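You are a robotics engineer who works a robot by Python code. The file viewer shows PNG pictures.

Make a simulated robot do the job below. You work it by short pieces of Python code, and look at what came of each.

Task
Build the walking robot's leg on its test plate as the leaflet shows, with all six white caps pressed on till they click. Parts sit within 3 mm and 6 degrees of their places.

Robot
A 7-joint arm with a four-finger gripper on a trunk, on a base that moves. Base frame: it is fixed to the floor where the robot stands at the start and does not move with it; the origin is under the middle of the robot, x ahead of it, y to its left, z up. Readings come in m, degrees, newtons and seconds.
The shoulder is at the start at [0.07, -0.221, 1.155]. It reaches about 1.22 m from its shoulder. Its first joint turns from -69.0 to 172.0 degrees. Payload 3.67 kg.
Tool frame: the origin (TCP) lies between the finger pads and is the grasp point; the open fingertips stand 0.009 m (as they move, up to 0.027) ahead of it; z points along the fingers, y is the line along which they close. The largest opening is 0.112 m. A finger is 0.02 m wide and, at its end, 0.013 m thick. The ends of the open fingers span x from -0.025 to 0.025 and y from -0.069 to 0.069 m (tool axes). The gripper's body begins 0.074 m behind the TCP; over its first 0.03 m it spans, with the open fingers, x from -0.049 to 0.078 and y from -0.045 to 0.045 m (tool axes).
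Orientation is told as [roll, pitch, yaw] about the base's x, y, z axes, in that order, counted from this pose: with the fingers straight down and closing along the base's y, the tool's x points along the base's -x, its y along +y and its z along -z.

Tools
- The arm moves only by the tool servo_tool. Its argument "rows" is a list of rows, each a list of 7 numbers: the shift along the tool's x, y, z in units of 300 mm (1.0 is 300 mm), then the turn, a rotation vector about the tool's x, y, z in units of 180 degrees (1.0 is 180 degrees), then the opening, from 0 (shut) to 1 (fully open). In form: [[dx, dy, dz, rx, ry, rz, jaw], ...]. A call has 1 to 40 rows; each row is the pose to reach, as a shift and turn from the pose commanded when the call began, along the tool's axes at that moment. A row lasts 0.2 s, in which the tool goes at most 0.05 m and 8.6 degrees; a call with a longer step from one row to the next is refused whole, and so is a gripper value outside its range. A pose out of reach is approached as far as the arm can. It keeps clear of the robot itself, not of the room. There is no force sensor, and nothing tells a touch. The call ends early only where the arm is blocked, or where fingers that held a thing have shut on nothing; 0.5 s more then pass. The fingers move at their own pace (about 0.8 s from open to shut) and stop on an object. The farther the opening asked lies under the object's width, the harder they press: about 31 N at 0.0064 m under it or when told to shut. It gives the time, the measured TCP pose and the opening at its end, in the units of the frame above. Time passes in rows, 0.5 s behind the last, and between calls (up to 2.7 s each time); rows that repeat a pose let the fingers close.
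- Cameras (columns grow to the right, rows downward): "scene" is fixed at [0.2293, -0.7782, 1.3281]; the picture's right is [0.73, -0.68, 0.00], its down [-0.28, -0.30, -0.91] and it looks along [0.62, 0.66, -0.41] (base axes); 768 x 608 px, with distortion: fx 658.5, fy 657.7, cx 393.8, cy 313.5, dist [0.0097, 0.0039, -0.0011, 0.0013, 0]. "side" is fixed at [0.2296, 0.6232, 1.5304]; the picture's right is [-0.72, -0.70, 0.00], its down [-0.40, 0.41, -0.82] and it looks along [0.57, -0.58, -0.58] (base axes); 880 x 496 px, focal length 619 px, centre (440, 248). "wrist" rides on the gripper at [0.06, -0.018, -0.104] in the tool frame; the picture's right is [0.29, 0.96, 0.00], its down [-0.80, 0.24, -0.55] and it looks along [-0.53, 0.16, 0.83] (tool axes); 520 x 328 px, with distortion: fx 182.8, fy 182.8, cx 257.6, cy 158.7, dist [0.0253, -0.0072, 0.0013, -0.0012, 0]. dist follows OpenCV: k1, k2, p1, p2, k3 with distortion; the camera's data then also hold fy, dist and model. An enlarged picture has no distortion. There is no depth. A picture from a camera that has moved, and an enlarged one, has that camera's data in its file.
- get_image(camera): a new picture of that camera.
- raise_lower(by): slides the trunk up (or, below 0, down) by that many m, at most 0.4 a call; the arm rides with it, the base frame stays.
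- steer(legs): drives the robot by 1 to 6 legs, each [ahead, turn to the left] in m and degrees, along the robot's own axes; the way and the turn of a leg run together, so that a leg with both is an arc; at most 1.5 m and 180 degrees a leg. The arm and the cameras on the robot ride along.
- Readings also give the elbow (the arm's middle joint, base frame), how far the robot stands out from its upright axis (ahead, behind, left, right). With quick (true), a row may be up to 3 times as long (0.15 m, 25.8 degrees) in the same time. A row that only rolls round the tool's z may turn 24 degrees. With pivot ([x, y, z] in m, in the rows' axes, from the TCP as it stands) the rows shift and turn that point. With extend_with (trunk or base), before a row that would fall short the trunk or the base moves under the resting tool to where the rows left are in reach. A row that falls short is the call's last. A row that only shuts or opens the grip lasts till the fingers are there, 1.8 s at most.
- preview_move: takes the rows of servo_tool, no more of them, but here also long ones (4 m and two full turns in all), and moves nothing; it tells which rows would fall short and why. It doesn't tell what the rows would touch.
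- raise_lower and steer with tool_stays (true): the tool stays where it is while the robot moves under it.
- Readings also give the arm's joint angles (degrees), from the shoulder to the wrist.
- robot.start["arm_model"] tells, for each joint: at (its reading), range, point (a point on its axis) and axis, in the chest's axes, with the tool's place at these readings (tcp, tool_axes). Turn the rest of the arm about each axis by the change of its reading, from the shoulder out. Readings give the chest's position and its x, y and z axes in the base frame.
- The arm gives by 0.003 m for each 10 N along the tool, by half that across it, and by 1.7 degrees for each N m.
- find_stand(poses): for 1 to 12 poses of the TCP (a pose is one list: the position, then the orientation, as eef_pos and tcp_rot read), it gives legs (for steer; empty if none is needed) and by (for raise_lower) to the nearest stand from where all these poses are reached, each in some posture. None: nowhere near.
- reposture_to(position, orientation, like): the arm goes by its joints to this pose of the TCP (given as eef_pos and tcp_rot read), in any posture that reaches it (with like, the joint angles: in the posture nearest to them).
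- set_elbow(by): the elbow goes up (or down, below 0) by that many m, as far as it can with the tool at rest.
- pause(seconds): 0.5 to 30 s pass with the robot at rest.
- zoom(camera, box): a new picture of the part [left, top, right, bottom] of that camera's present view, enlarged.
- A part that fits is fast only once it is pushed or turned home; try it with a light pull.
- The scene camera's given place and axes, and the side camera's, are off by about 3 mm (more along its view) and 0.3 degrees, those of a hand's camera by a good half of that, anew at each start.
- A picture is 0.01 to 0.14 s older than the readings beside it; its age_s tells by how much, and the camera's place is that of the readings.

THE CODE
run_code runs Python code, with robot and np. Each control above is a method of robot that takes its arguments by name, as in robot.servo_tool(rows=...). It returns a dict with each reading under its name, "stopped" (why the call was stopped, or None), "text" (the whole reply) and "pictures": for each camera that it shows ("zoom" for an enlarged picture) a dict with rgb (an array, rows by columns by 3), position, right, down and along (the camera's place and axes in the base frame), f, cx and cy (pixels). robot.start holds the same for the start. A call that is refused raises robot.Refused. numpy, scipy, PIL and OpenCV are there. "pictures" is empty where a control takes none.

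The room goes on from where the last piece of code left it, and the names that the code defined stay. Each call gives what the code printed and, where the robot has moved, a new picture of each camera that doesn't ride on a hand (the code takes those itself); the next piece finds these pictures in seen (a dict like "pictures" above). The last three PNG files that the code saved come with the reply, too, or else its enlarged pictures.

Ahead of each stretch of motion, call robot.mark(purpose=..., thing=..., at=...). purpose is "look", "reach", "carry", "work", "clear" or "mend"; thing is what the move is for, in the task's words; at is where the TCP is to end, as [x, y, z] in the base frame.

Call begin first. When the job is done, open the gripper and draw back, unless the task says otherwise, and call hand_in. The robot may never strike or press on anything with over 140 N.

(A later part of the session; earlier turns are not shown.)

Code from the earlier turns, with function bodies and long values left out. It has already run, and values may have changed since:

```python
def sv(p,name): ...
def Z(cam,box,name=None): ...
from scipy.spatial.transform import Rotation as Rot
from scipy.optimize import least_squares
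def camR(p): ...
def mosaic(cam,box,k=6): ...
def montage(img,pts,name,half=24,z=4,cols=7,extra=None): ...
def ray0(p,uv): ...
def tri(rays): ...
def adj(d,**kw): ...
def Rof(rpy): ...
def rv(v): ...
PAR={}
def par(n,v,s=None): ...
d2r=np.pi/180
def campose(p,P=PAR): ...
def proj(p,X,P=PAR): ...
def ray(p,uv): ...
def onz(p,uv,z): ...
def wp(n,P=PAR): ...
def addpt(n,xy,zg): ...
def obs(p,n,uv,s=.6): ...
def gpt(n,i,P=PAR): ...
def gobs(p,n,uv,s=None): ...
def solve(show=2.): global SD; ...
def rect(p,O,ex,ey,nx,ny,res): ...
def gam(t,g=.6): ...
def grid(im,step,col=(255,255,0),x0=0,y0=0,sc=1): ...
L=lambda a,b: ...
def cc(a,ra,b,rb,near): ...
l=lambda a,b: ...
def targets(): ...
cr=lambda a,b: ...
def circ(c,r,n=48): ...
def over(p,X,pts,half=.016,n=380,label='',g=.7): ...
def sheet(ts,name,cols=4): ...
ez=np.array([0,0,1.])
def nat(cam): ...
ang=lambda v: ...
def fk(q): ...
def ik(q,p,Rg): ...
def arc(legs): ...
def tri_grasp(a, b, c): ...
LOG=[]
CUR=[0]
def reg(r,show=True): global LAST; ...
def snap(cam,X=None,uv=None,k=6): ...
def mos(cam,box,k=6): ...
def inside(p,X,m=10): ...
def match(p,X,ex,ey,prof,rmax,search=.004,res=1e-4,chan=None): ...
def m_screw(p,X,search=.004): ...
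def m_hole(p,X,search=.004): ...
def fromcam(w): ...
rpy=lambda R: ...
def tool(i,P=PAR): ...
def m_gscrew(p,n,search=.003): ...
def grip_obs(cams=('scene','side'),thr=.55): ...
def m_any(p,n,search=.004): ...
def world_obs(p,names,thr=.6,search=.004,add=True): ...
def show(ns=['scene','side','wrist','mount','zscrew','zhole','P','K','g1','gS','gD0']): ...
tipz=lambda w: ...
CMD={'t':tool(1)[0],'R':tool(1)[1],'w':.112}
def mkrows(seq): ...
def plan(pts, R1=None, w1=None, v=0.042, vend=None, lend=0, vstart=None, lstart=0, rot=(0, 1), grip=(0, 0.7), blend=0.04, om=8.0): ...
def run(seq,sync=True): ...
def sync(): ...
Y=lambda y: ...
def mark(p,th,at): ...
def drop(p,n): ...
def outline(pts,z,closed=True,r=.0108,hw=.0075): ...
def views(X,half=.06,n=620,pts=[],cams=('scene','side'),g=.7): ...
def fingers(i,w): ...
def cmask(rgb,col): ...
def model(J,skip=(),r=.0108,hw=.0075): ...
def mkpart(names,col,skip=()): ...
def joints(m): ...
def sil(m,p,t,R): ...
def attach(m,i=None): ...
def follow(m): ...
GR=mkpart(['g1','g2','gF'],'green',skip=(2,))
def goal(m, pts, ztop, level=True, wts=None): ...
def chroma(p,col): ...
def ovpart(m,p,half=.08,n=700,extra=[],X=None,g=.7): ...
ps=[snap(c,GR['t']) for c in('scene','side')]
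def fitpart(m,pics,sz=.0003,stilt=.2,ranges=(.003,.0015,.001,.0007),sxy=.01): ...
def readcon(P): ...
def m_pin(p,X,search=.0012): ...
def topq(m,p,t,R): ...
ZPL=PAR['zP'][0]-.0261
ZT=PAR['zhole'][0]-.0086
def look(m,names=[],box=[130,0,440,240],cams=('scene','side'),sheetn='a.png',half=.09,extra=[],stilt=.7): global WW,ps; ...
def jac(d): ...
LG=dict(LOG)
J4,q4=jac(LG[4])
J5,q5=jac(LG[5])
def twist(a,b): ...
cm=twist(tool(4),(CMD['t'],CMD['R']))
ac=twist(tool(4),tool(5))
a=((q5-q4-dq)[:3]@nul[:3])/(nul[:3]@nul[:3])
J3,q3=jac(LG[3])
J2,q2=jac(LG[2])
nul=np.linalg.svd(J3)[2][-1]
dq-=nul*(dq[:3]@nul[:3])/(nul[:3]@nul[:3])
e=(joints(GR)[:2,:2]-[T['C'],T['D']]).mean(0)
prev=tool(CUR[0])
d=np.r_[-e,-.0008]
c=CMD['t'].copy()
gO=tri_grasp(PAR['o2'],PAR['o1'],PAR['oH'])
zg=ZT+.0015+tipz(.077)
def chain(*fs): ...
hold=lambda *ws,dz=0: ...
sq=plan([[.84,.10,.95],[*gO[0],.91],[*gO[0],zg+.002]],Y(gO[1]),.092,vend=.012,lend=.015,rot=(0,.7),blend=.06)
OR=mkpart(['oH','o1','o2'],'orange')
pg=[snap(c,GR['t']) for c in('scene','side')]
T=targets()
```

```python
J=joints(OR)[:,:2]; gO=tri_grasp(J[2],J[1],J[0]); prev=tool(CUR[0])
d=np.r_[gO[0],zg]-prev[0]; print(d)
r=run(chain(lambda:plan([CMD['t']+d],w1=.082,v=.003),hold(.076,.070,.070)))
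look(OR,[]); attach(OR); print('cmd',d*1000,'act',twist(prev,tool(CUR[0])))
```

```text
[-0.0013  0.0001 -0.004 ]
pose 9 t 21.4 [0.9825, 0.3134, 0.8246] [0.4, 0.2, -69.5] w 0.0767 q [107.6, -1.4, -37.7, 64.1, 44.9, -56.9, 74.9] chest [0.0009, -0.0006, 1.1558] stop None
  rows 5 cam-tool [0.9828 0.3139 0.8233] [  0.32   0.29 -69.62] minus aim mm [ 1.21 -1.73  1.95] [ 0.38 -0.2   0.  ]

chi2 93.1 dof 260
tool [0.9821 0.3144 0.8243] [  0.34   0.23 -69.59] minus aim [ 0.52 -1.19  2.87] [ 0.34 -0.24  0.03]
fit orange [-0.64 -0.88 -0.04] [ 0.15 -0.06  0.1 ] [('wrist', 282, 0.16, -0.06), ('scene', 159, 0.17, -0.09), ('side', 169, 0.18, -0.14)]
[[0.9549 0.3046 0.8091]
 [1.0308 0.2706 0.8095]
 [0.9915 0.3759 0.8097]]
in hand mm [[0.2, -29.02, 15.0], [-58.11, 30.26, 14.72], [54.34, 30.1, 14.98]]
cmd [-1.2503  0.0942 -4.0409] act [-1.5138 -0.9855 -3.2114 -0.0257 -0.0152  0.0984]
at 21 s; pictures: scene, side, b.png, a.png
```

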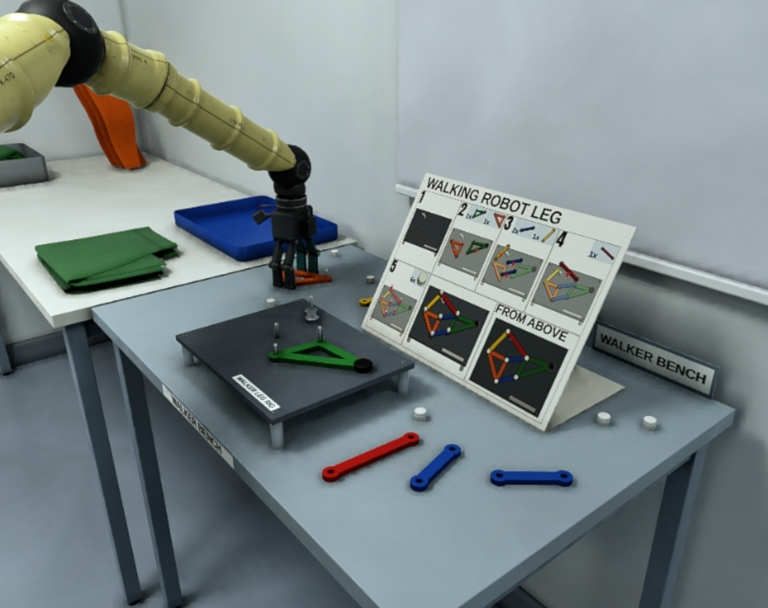

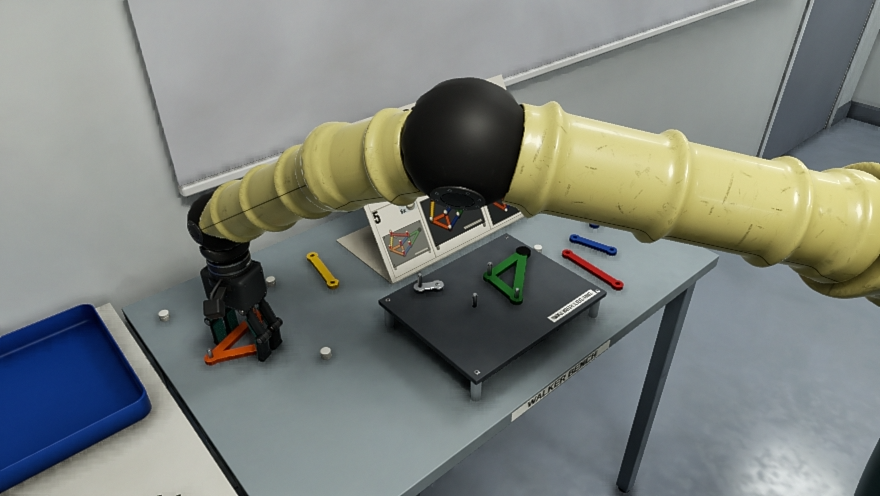

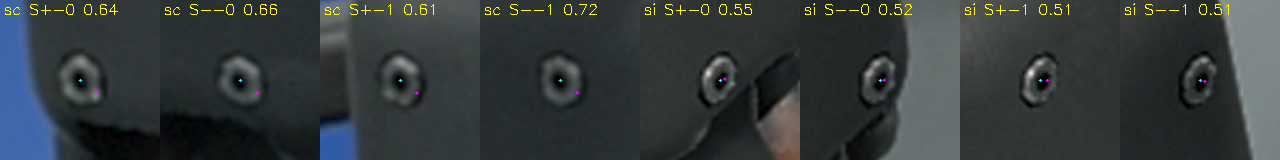

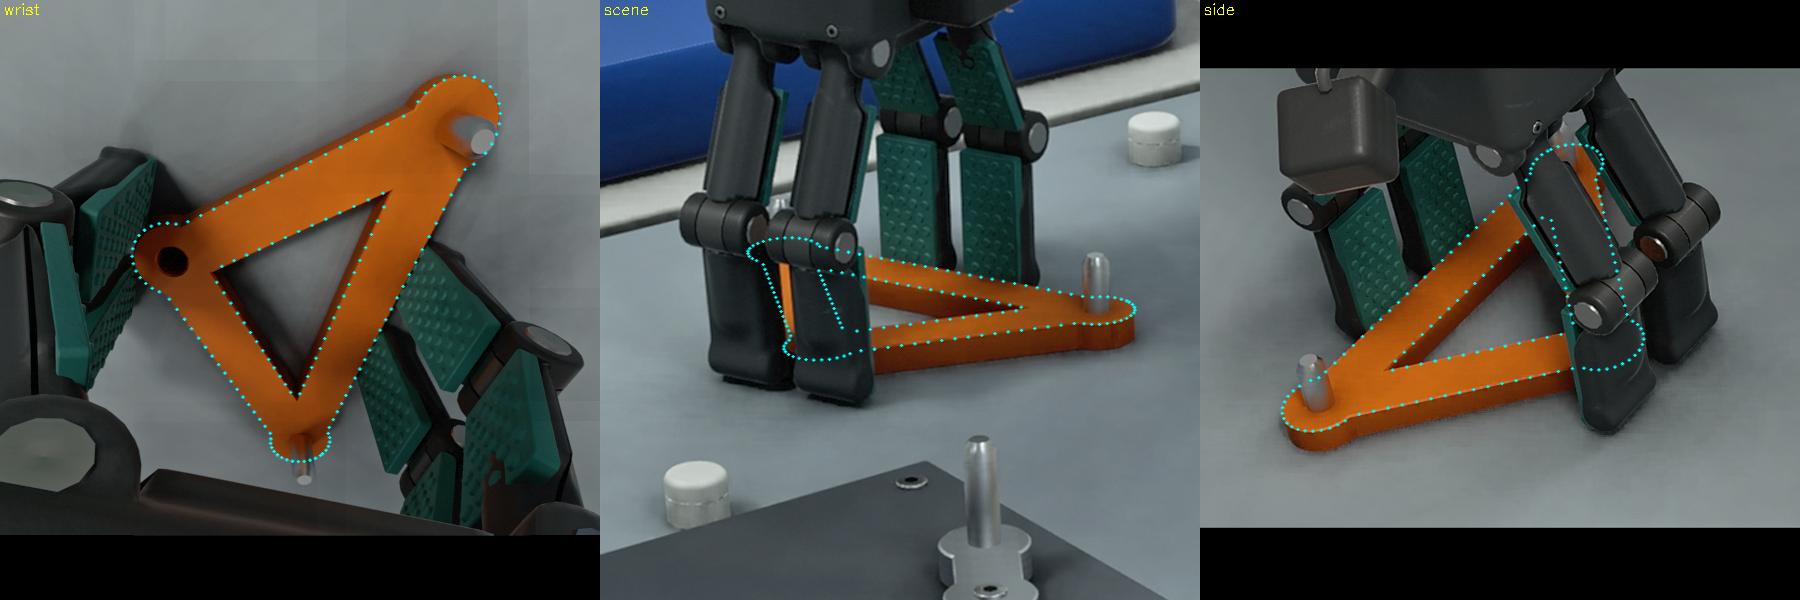

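```python
HIST={}
def back(i,e):
    t,R=tool(i); HIST[i]=(t-np.array(e[:3])/1000,rv(-np.array(e[3:])*d2r)@R)
back(6,[0]*6); back(7,[-1.13,-.72,.54,.13,-.03,.06]); back(8,[.78,-.11,2.04,.36,-.22,-.07]); HIST[9]=(CMD['t'],CMD['R'])
_run=run
def run(seq,free=True):
    r=_run(seq)
    if free: HIST[CUR[0]]=(CMD['t'],CMD['R'])
    return r
def rebase():
    c=np.array([.8,0,.87]); G=lambda x,a:(c+rv(x[3:])@(a[0]-c)+x[:3],rv(x[3:])@a[1])
    x=least_squares(lambda x:np.concatenate([twist(G(x,HIST[i]),tool(i))/[1,1,1,.2,.2,.2] for i in HIST]),np.zeros(6),x_scale=1e-3).x
    for i in HIST: HIST[i]=G(x,HIST[i])
    CMD['t'],CMD['R']=G(x,(CMD['t'],CMD['R'])); print('rebase',(x[:3]*1000).round(2),(x[3:]/d2r).round(2))
rebase(); T=targets()
tg,Rg=goal(OR,[T['P'],T['A'],T['B']],ZPL+.009,level=False,wts=[10,1,1]); print(tg,rpy(Rg))
mark('carry','orange triangle',tg)
c=CMD['t']; r=run(plan([[c[0],c[1],.945],[tg[0],tg[1],.95],tg+.0295*ez],Rg,vstart=.012,lstart=.01,vend=.008,lend=.008,rot=(.12,.88),blend=.045))
look(OR,['P','K','kS','sFL'],extra=[circ(wp('P'),.0025,12)]); T=targets(); print((joints(OR)[:,:2]-[T['P'],T['A'],T['B']])*1000)
```

```text
rebase [-0.09 -0.46  0.72] [ 0.22 -0.14 -0.05]
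[0.7207 0.048  0.8783] [ 0.      0.     40.0098]
pose 10 t 26.2 [0.7195, 0.0483, 0.9055] [-0.2, 0.0, 39.7] w 0.0767 q [147.8, 13.9, -25.2, 123.9, 6.1, -21.4, -28.4] chest [0.0009, -0.0007, 1.1556] stop None
  rows 21 cam-tool [0.7199 0.0484 0.9066] [-0.4   0.03 39.75] minus aim mm [-0.84  0.44 -1.16] [-0.33 -0.23 -0.26]
P 0.34 [-3. -3.]; K 0.57 [-1.59  1.75]; kS 0.47 [-2.54  0.04]; sFL 0.4 [-1.75 -0.67]; 
chi2 98.7 dof 274
tool [0.72   0.0481 0.9067] [-0.29  0.02 39.73] minus aim [-0.67  0.1  -1.06] [-0.24 -0.18 -0.28]
fit orange [ 0.07 -0.07 -0.27] [-0.23 -0.46  0.01] [('wrist', 273, 0.22, -0.08), ('scene', 226, 0.27, -0.03), ('side', 131, 0.15, -0.08)]
in hand mm [[0.19, -29.12, 14.95], [-58.12, 30.16, 14.94], [54.34, 29.99, 15.62]]
[[0.7385 0.0255 0.8919]
 [0.7455 0.1084 0.8916]
 [0.6591 0.0364 0.891 ]]
[[-0.5801 -0.1878]
 [-0.2454 -0.135 ]
 [-0.5969  0.2775]]
at 26 s; pictures: scene, side, b.png, a.png
```

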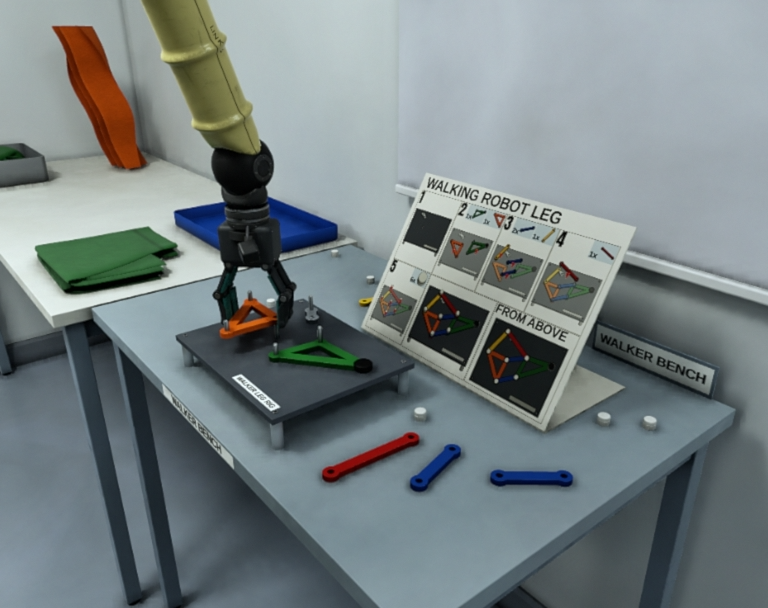

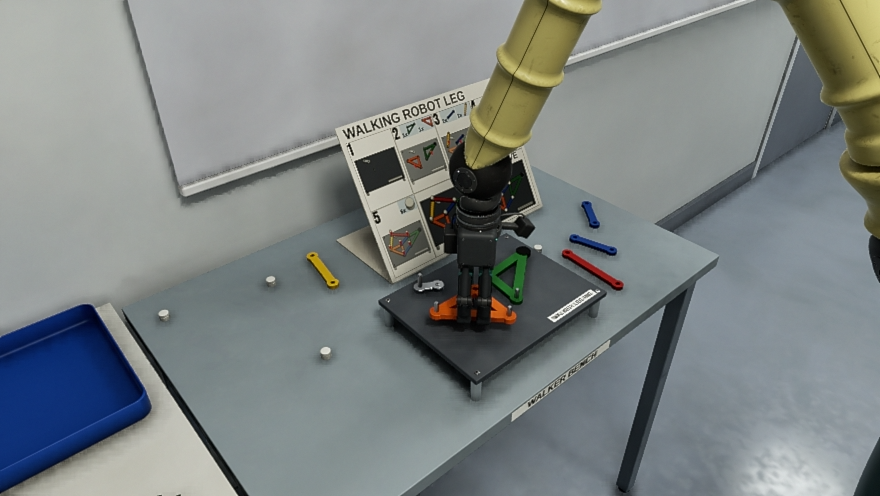

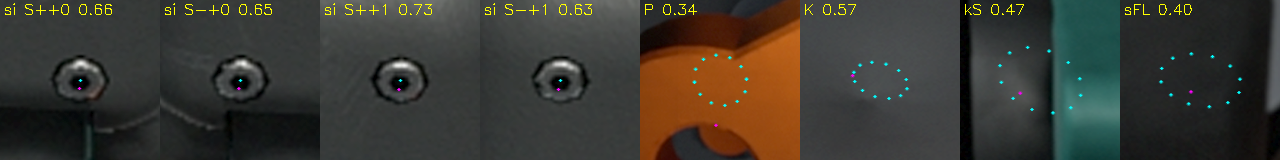

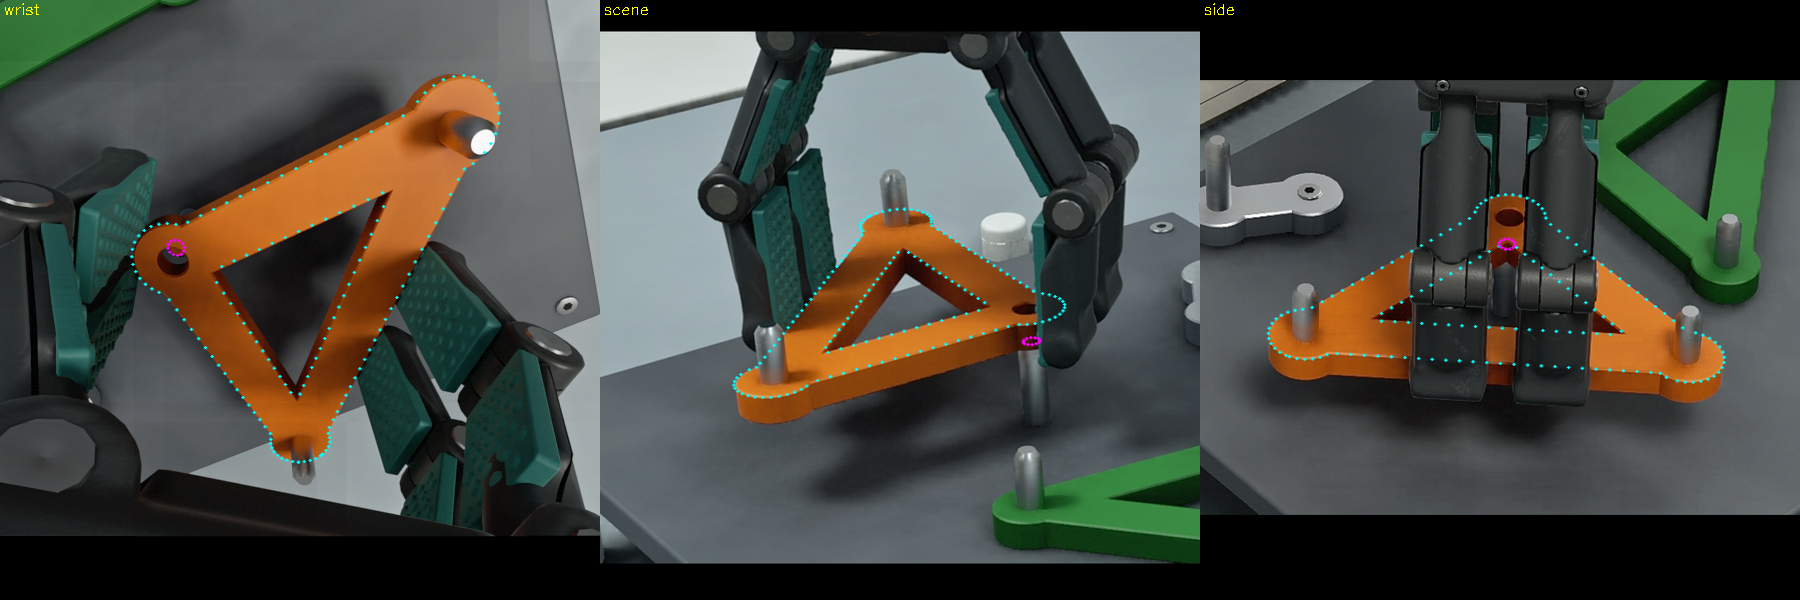

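```python
world_obs(WW,['sNL'],thr=.85); solve(3); follow(OR); fitpart(OR,[WW]+ps,sz=.002,stilt=.7); attach(OR); T=targets()
print(tool(CUR[0])[0],(joints(OR)[:,:2]-[T['P'],T['A'],T['B']])*1000,joints(OR)[:,2])
```

```text
sNL 0.86 [-0.59  0.82]; 
chi2 100.2 dof 276
fit orange [-0.04  0.18  0.16] [0.04 0.16 0.01] [('wrist', 279, 0.17, -0.09), ('scene', 226, 0.13, -0.02), ('side', 133, 0.14, -0.06)]
in hand mm [[0.1, -28.96, 14.88], [-58.19, 30.34, 14.83], [54.26, 30.14, 15.32]]
[0.7203 0.0477 0.9064] [[-0.242  -0.4072]
 [ 0.072  -0.3562]
 [-0.2691  0.0405]] [0.8917 0.8914 0.8909]
at 26 s; pictures: none, as the robot has not moved
```

```python
def corr(m,pts,ztop,wts=None,tilt=0.):
    # commanded pose that moves the held part's joints onto pts (shift and yaw; tilt by a share)
    J=joints(m)[:len(pts)]; pts=np.array(pts); wts=np.ones(len(pts)) if wts is None else np.array(wts,float); wts=wts/wts.sum()
    ca=wts@J; cb=wts@pts; a=J[:,:2]-ca[:2]; b=pts-cb
    th=np.arctan2((wts*(a[:,0]*b[:,1]-a[:,1]*b[:,0])).sum(),(wts*(a*b).sum(1)).sum()); Rz=rv([0,0,th])@rv(tilt*np.cross(m['R'][:,2],ez))
    t,R=tool(CUR[0]); d=np.r_[cb,ztop]+Rz@(t-ca)-t; print('corr',(d*1000).round(2),round(th/d2r,2))
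    return CMD['t']+d,Rz@CMD['R']
t1,R1=corr(OR,[T['P'],T['A'],T['B']],PAR['zP'][0]+.009+.001,[10,1,1])
r=run(plan([t1,t1-.0055*ez],R1,v=.0025,rot=(0,.25),blend=.001),False)
look(OR,['sNL'],extra=[circ(wp('P'),.0025,12)]); T=targets(); print((joints(OR)[:,:2]-[T['P'],T['A'],T['B']])*1000)
```

```text
corr [ 0.15  0.31 -1.02] 0.26
pose 11 t 27.2 [0.7195, 0.0484, 0.9017] [-0.3, 0.0, 40.3] w 0.0767 q [147.3, 14.1, -25.0, 123.9, 5.8, -20.9, -28.6] chest [0.001, -0.0007, 1.1556] stop None
  rows 3 cam-tool [0.7209 0.0486 0.9006] [-0.32  0.06 40.2 ] minus aim mm [ 0.07  0.34 -0.71] [-0.29 -0.16 -0.07]
sNL 0.87 [ 0.81 -0.51]; 
chi2 104.6 dof 292
tool [0.7204 0.0484 0.9014] [-0.3   0.02 40.24] minus aim [-0.45  0.06  0.13] [-0.24 -0.18 -0.03]
fit orange [-0.03  0.03  0.07] [-0.   -0.05  0.  ] [('wrist', 280, 0.18, -0.09), ('scene', 236, 0.12, -0.04), ('side', 138, 0.15, -0.06)]
in hand mm [[0.1, -28.91, 14.79], [-58.19, 30.39, 14.73], [54.26, 30.19, 15.3]]
[[0.739  0.0262 0.8868]
 [0.7452 0.1091 0.8865]
 [0.6595 0.0363 0.886 ]]
[[ 0.0201  0.4074]
 [-0.4138  0.5127]
 [-0.0961  0.1356]]
at 27 s; pictures: scene, side, b.png, a.png
```

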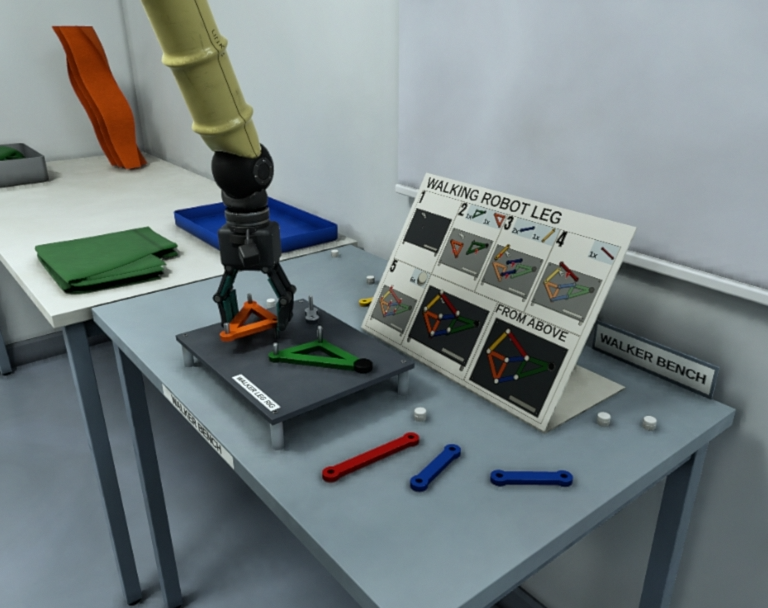

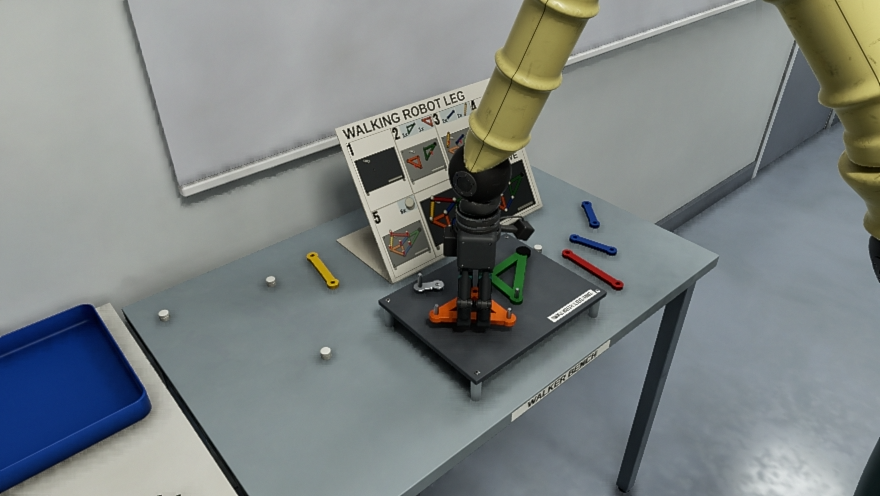

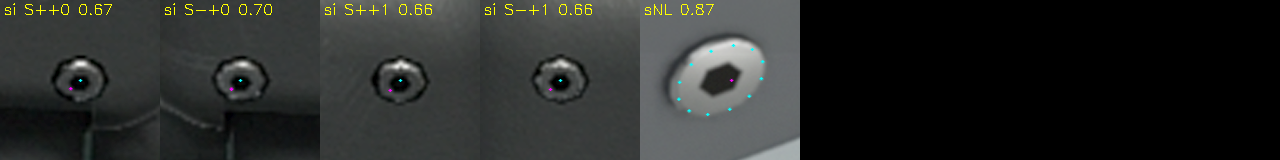

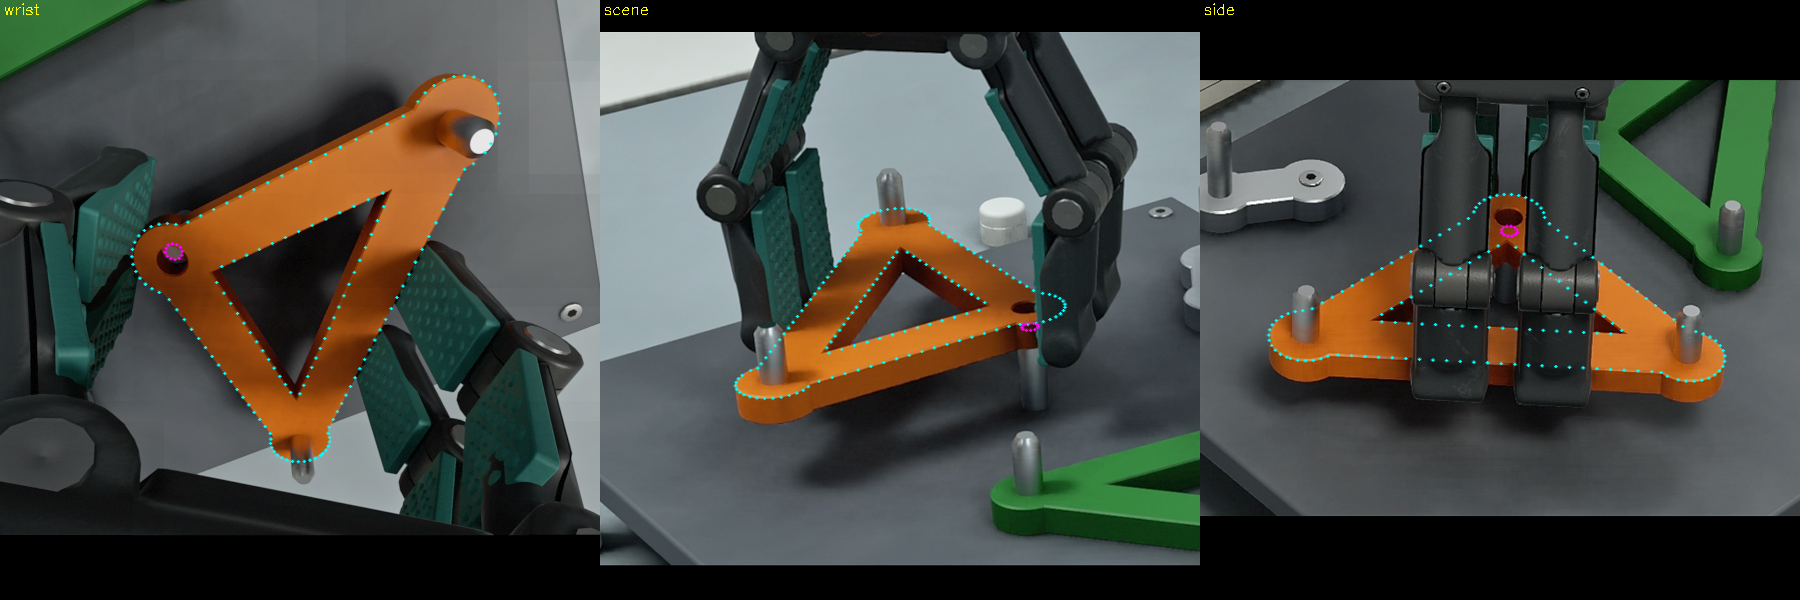

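```python
r=run(plan([CMD['t']+[0,-.0002,-.003],CMD['t']+[0,-.0002,-.0232]],v=.007,vstart=.003,lstart=.003,vend=.004,lend=.002),False)
look(OR,['sNL','P'],extra=[circ(wp('P'),.0025,12)]); T=targets(); print((joints(OR)[:,:2]-[T['P'],T['A'],T['B']])*1000)
```

```text
pose 12 t 28.4 [0.7196, 0.0481, 0.8786] [0.0, 0.1, 40.2] w 0.0767 q [145.0, 15.5, -24.2, 123.6, 5.8, -18.7, -28.7] chest [0.0008, -0.0006, 1.1557] stop None
  rows 5 cam-tool [0.7196 0.0481 0.8777] [ 0.03  0.14 40.17] minus aim mm [-1.27 -0.02 -0.34] [-0.07  0.13 -0.1 ]
sNL 0.89 [-0.37  0.15]; P 0.84 [-0.98 -0.16]; 
chi2 107.1 dof 308
tool [0.7199 0.0478 0.8779] [ 0.01  0.09 40.17] minus aim [-0.99 -0.31 -0.12] [-0.06  0.08 -0.1 ]
fit orange [ 0.08 -0.07  0.61] [-0.36 -0.24  0.06] [('wrist', 270, 0.21, -0.0), ('scene', 257, 0.18, -0.09), ('side', 167, 0.16, -0.07)]
in hand mm [[0.04, -29.01, 13.88], [-58.18, 30.35, 14.32], [54.27, 30.02, 14.79]]
[[0.7385 0.0256 0.8641]
 [0.7447 0.1085 0.8635]
 [0.659  0.0357 0.8632]]
[[-0.4621 -0.1899]
 [-0.8908 -0.0879]
 [-0.5813 -0.4612]]
at 28 s; pictures: scene, side, b.png, a.png
```

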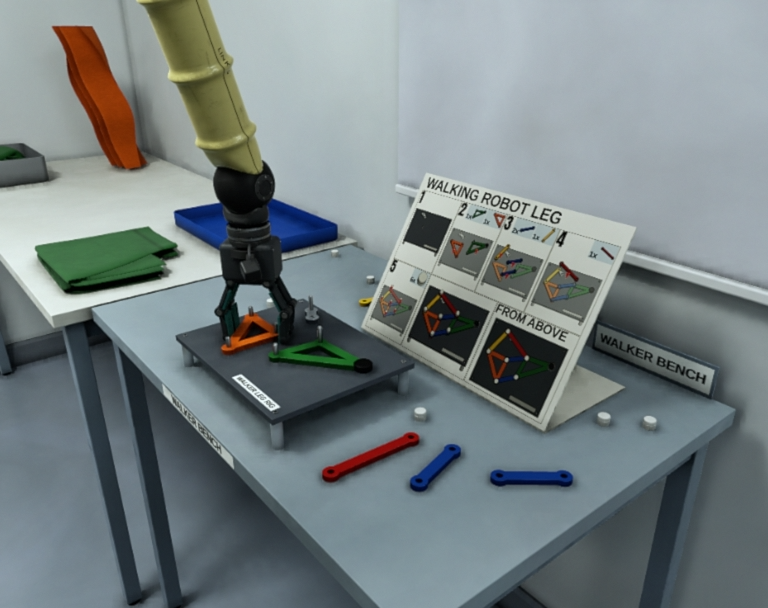

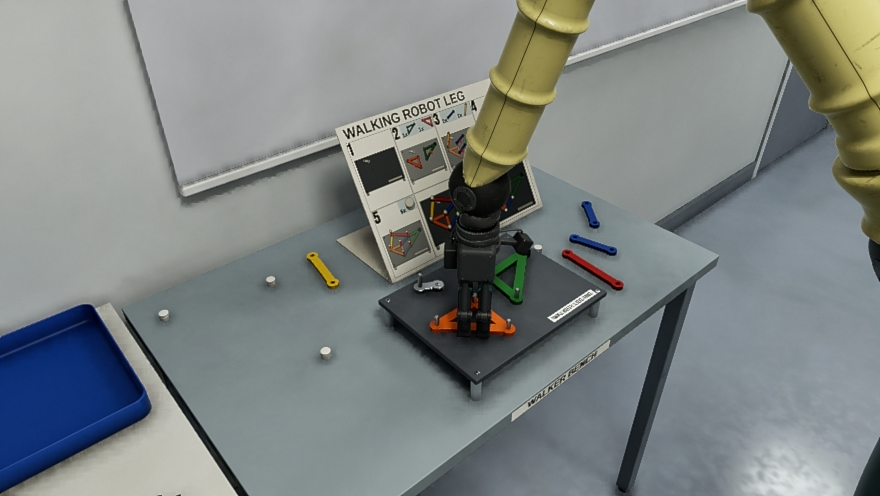

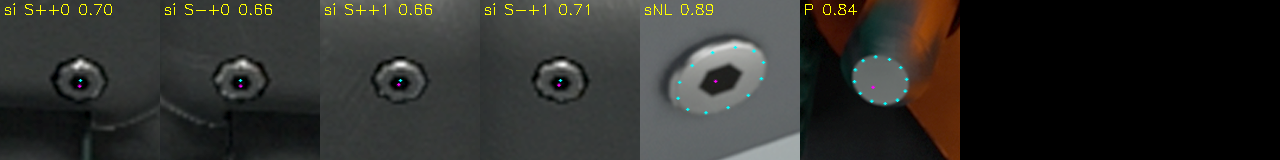

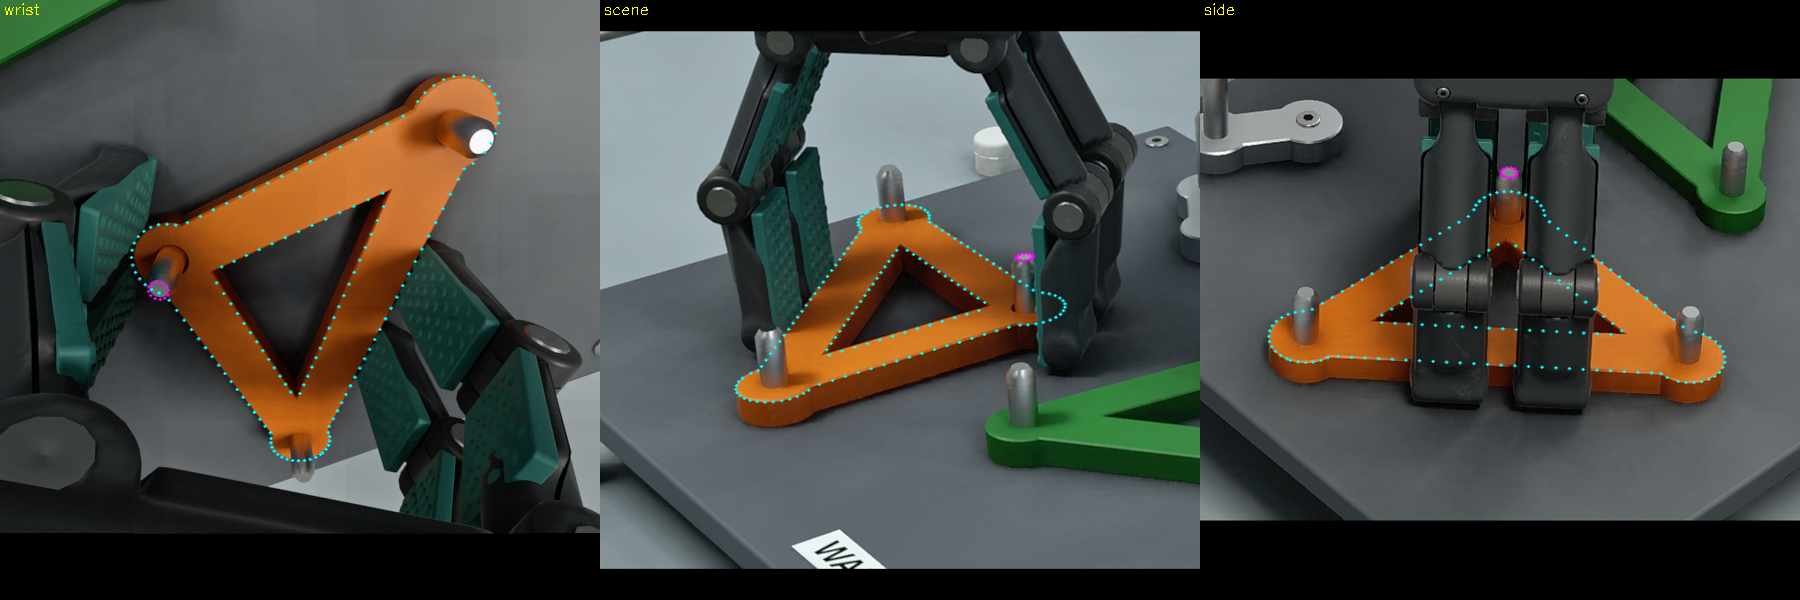

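```python
c=CMD['t'].copy(); mark('clear','orange triangle',c+.04*ez)
r=run(chain(hold(.081,.090),lambda:plan([c+.04*ez],vstart=.012,lstart=.008))); OR.pop('ht')
rebase()
def link_grasp(m):
    J=joints(m)[:,:2]; a=(ang(J[0]-J[1])+90)%180-90; return J.mean(0),a
B1=mkpart(['b1','b2'],'blue'); g,a=link_grasp(B1); ZG_L=ZT+.0018+tipz(.0155)
mark('reach','blue link',[*g,ZG_L]); c=CMD['t']
r=run(plan([[c[0],c[1]-.01,.945],[g[0],g[1]+.01,.93],[*g,.86],[*g,ZG_L+.003]],Y(a),.032,vend=.012,lend=.015,rot=(.05,.75),grip=(.1,.6),blend=.05))
look(B1,['b1','b2','cD'],box=[150,0,410,240],half=.06)
def refit(m,names):
    pg=[snap(c,m['t']) for c in('scene','side')]; fitpart(m,pg,sz=.001,stilt=.7); T=targets(); print(names,((joints(m)[:,:2]-[T[k] for k in names])*1000).round(2).tolist(),joints(m)[:,2]); return pg
refit(OR,'PAB'); refit(GR,'CDF');
```

```text
pose 13 t 30.7 [0.7209, 0.0477, 0.9184] [0.0, 0.1, 40.2] w 0.0901 q [148.9, 13.1, -25.8, 123.9, 7.1, -22.9, -30.0] chest [0.0002, -0.0003, 1.1551] stop None
  rows 6 cam-tool [0.7204 0.047  0.9181] [-0.06  0.15 40.19] minus aim mm [-0.4  -1.08  0.05] [-0.14  0.08 -0.08]
rebase [-0.28 -0.13 -0.17] [-0.04 -0.04 -0.03]
pose 14 t 34.6 [0.7303, -0.3303, 0.8322] [-0.2, 0.0, 10.9] w 0.0318 q [159.3, 40.1, -61.0, 118.3, 2.5, -17.2, -36.0] chest [0.0004, -0.0005, 1.1552] stop None
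  rows 15 cam-tool [ 0.7306 -0.3287  0.8327] [-0.23 -0.01 10.9 ] minus aim mm [-0.65 -0.57  1.28] [-0.22 -0.05 -0.09]
b1 0.94 [0.84 0.11]; b2 0.97 [0.18 0.  ]; cD 0.21 [ 3. -1.]; 
chi2 114.6 dof 330
tool [ 0.7305 -0.3288  0.8317] [-0.18 -0.02 10.9 ] minus aim [-0.75 -0.66  0.28] [-0.18 -0.05 -0.09]
fit blue [-0.03 -0.07  0.04] [0.02 0.02 0.03] [('wrist', 145, 0.14, 0.13), ('scene', 72, 0.11, 0.01), ('side', 102, 0.2, 0.06)]
[[ 0.7699 -0.3207  0.8094]
 [ 0.6926 -0.3357  0.8094]]
fit orange [-0.01  0.4  -0.21] [0.43 0.45 0.11] [('scene', 284, 0.1, -0.06), ('side', 286, 0.16, -0.15)]
PAB [[-0.41, 0.3], [-0.99, 0.4], [-0.54, -0.1]] [0.8634 0.8635 0.8633]
fit green [-0.22 -0.03 -0.1 ] [ 0.14 -0.18 -0.01] [('scene', 263, 0.14, -0.1), ('side', 272, 0.13, -0.1)]
CDF [[0.05, 0.21], [0.06, 0.23], [0.05, 0.23]] [0.8635 0.8632 0.8632]
at 35 s; pictures: scene, side, b.png, a.png
```

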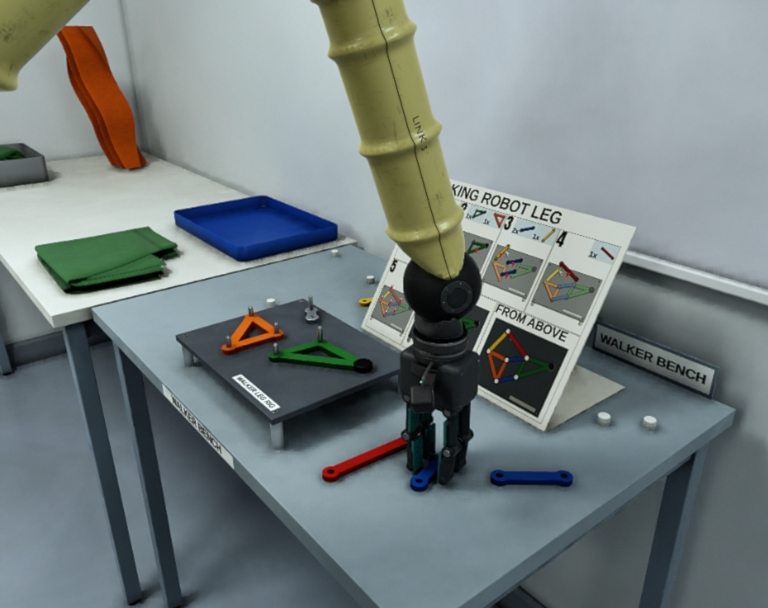

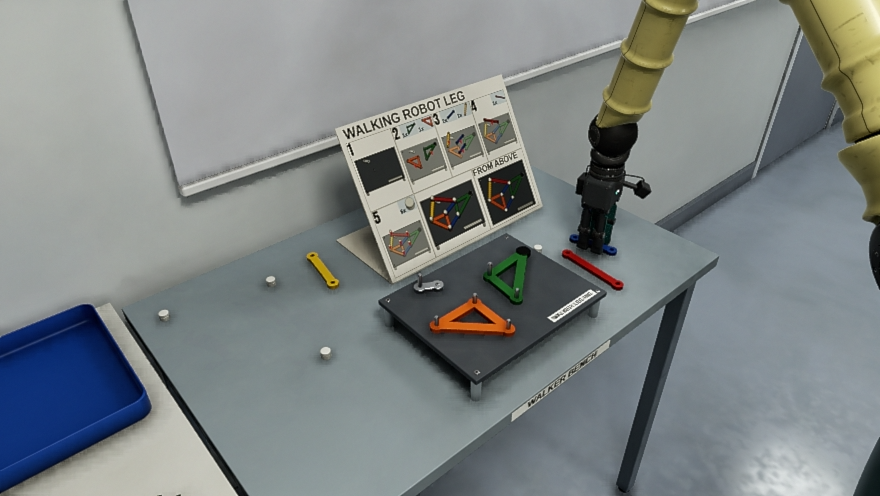

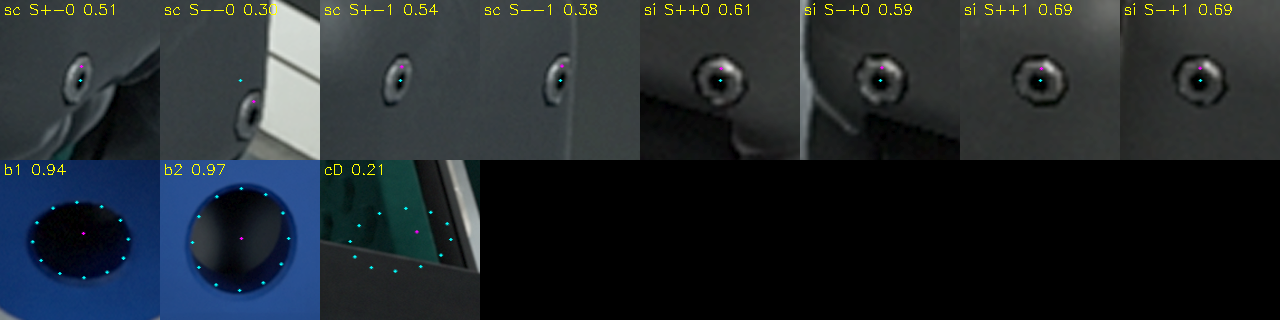

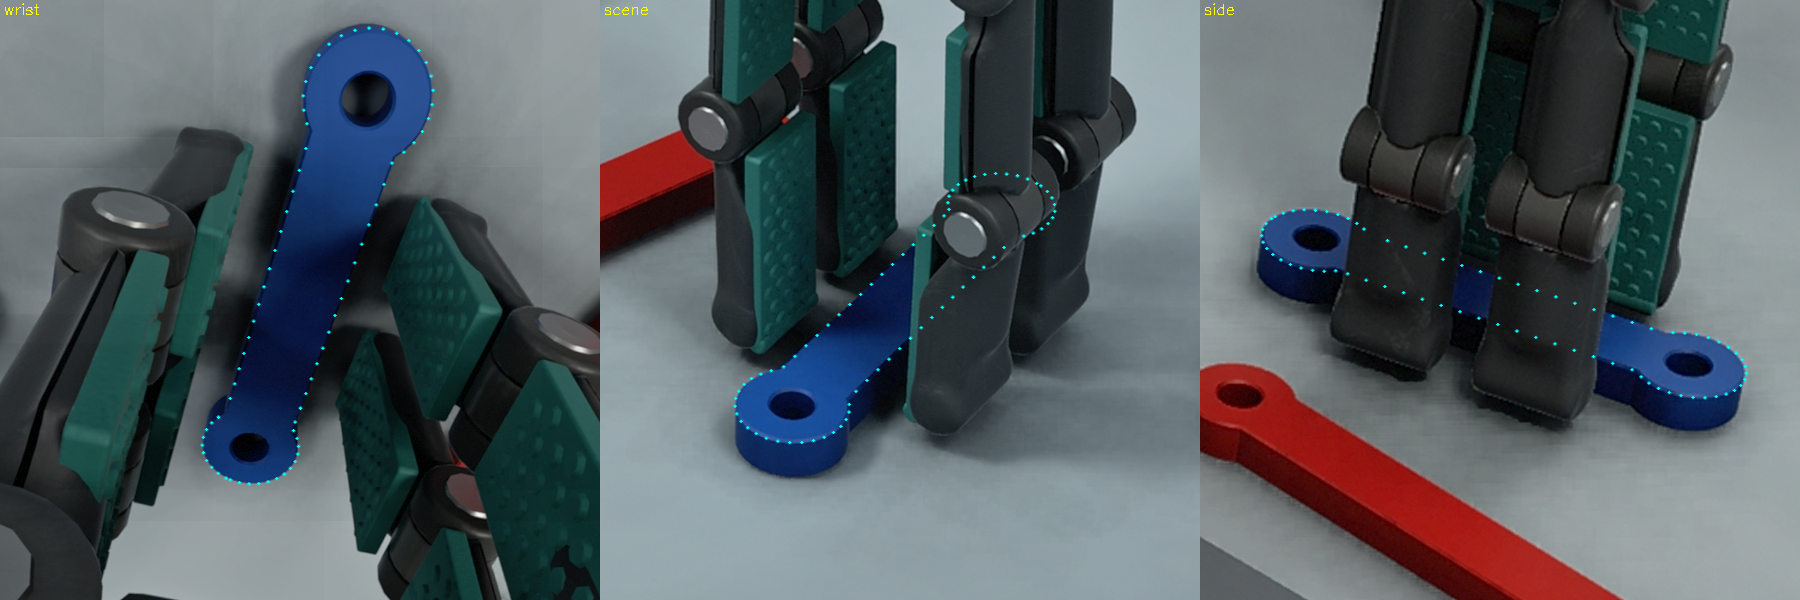

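```python
def grip_link(m):
    g,a=link_grasp(m); d=np.r_[g,ZG_L]-tool(CUR[0])[0]; assert np.linalg.norm(d)<.009
    r=run(chain(lambda:plan([CMD['t']+d],w1=.021,v=.003),hold(.015,.009,.009)),False)
    look(m,[],box=[170,0,380,240],half=.07); attach(m); assert .011<r['width']<.018 and not r['stopped']
grip_link(B1); rebase()
ZP=PAR['zP'][0]; ZK=PAR['zK'][0]
pins=[joints(GR)[0,:2],PAR['P']]
tg,Rg=goal(B1,pins,ZPL+.018,level=False); print(tg,rpy(Rg)); assert abs(rpy(Rg)[2]+67)<5
mark('carry','blue link',tg); th,_=goal(B1,pins,ZK+.0035+.009,level=False)
c=CMD['t']; r=run(plan([[c[0],c[1],.945],[tg[0],tg[1],.955],th],Rg,vstart=.012,lstart=.01,vend=.008,lend=.008,rot=(.12,.88),blend=.045))
look(B1,['P','K','kS','sFR'],box=[150,0,450,240],half=.06); print((joints(B1)[:,:2]-pins)*1000)
```

```text
pose 15 t 35.8 [0.7312, -0.3271, 0.8295] [-0.1, 0.1, 10.8] w 0.016 q [159.1, 40.3, -60.7, 118.2, 2.5, -17.1, -35.9] chest [0.0003, -0.0005, 1.1552] stop None
  rows 5 cam-tool [ 0.7311 -0.3275  0.8301] [-0.13  0.11 10.72] minus aim mm [-0.92  0.06  1.95] [-0.14  0.08 -0.27]

chi2 117.0 dof 346
tool [ 0.7306 -0.3271  0.8298] [-0.13  0.09 10.76] minus aim [-1.43  0.37  1.65] [-0.14  0.06 -0.23]
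fit blue [-0.35  0.96 -0.13] [-0.07  0.08 -0.42] [('wrist', 90, 0.12, 0.08), ('scene', 48, 0.1, 0.01), ('side', 100, 0.15, 0.02)]
[[ 0.7696 -0.32    0.8092]
 [ 0.6922 -0.3345  0.8093]]
in hand mm [[-39.7, -0.19, 20.57], [39.02, 0.02, 20.54]]
rebase [-0.09 -0.12  0.06] [-0.02 -0.01 -0.01]
[ 0.7541 -0.0102  0.8929] [  0.       0.     -67.1145]
pose 16 t 39.6 [0.7536, -0.0079, 0.9223] [0.1, -0.2, -67.4] w 0.016 q [138.2, 1.2, -42.4, 121.5, 49.6, -34.8, 34.2] chest [0.0002, 0.0001, 1.1553] stop None
  rows 17 cam-tool [ 0.7531 -0.0069  0.9236] [  0.12  -0.14 -67.4 ] minus aim mm [-1.03  3.3   0.93] [-0.08 -0.16 -0.28]
P 0.32 [-2.6 -3. ]; K 0.43 [-0.71  1.63]; kS 0.92 [0.16 1.55]; sFR 0.3 [3. 3.]; 
chi2 125.4 dof 362
tool [ 0.7531 -0.0082  0.9236] [  0.07  -0.18 -67.39] minus aim [-1.01  1.94  0.95] [-0.14 -0.13 -0.28]
fit blue [-0.1   0.12  0.1 ] [ 0.1  -0.35  0.23] [('wrist', 107, 0.1, 0.02), ('scene', 59, 0.16, -0.05), ('side', 81, 0.1, 0.01)]
in hand mm [[-39.55, -0.09, 20.44], [39.17, -0.18, 20.46]]
[[ 0.7683 -0.0448  0.9033]
 [ 0.738   0.0278  0.9031]]
[[-1.0641  1.9062]
 [-1.0701  2.1023]]
at 40 s; pictures: scene, side, b.png, a.png
```

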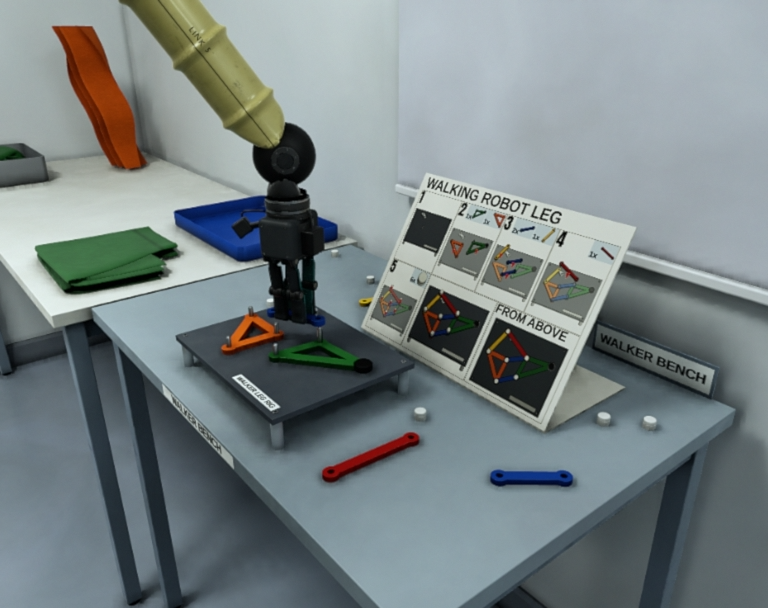

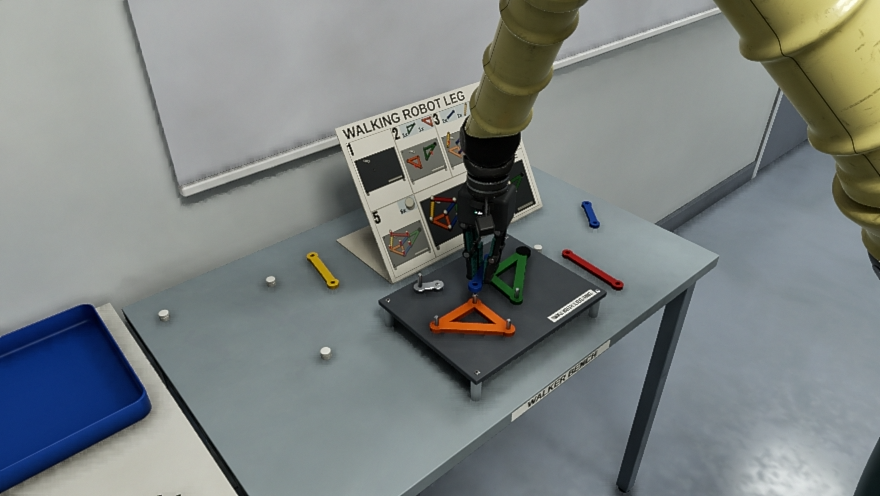

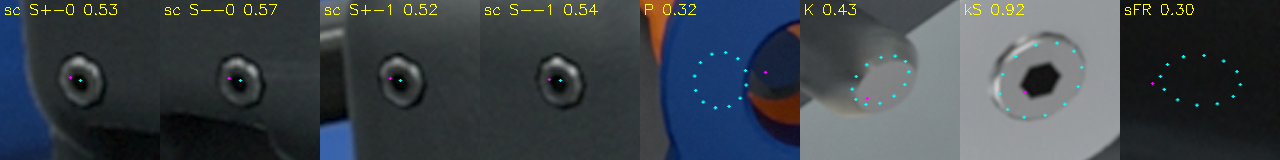

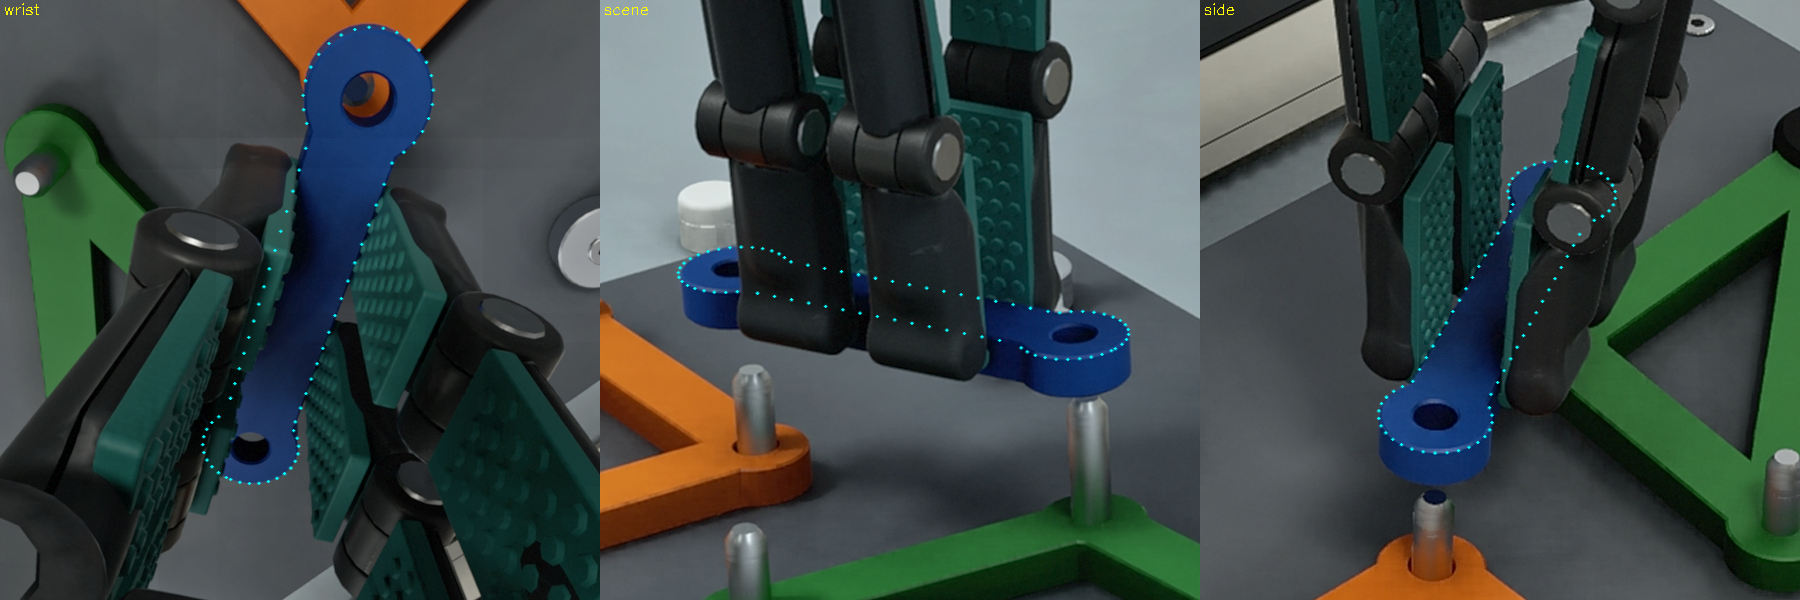

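```python
prev=tool(CUR[0]); d=np.array([.0007,-.0008,-.0032]); r=run(plan([CMD['t']+d],v=.002))
look(B1,['kS'],box=[150,0,450,240],half=.06); print((joints(B1)[:,:2]-pins)*1000); print('cmd',d*1000,'act',twist(prev,tool(CUR[0])))
```

```text
pose 17 t 40.2 [0.7526, -0.0107, 0.9205] [0.1, -0.2, -67.3] w 0.016 q [138.1, 1.6, -42.3, 121.4, 49.6, -34.5, 33.9] chest [0.0001, -0.0001, 1.1553] stop None
  rows 2 cam-tool [ 0.754  -0.0101  0.9195] [  0.2   -0.19 -67.39] minus aim mm [-0.8   0.81 -0.03] [-0.1  -0.26 -0.27]
kS 0.93 [-0.53  0.29]; 
chi2 133.2 dof 374
tool [ 0.7537 -0.0104  0.9209] [  0.14  -0.2  -67.36] minus aim [-1.13  0.55  1.41] [-0.13 -0.21 -0.24]
fit blue [ 0.03 -0.06 -0.03] [ 0.08 -0.11 -0.02] [('wrist', 108, 0.09, 0.04), ('scene', 61, 0.12, 0.04), ('side', 83, 0.13, -0.03)]
in hand mm [[-39.62, -0.1, 20.48], [39.1, -0.17, 20.47]]
[[ 0.7689 -0.0471  0.9006]
 [ 0.7386  0.0256  0.9003]]
[[-0.421  -0.3301]
 [-0.4539 -0.1454]]
cmd [ 0.7 -0.8 -3.2] act [ 0.5753 -2.182  -2.7344  0.0075 -0.0802  0.0377]
at 40 s; pictures: scene, side, b.png, a.png
```

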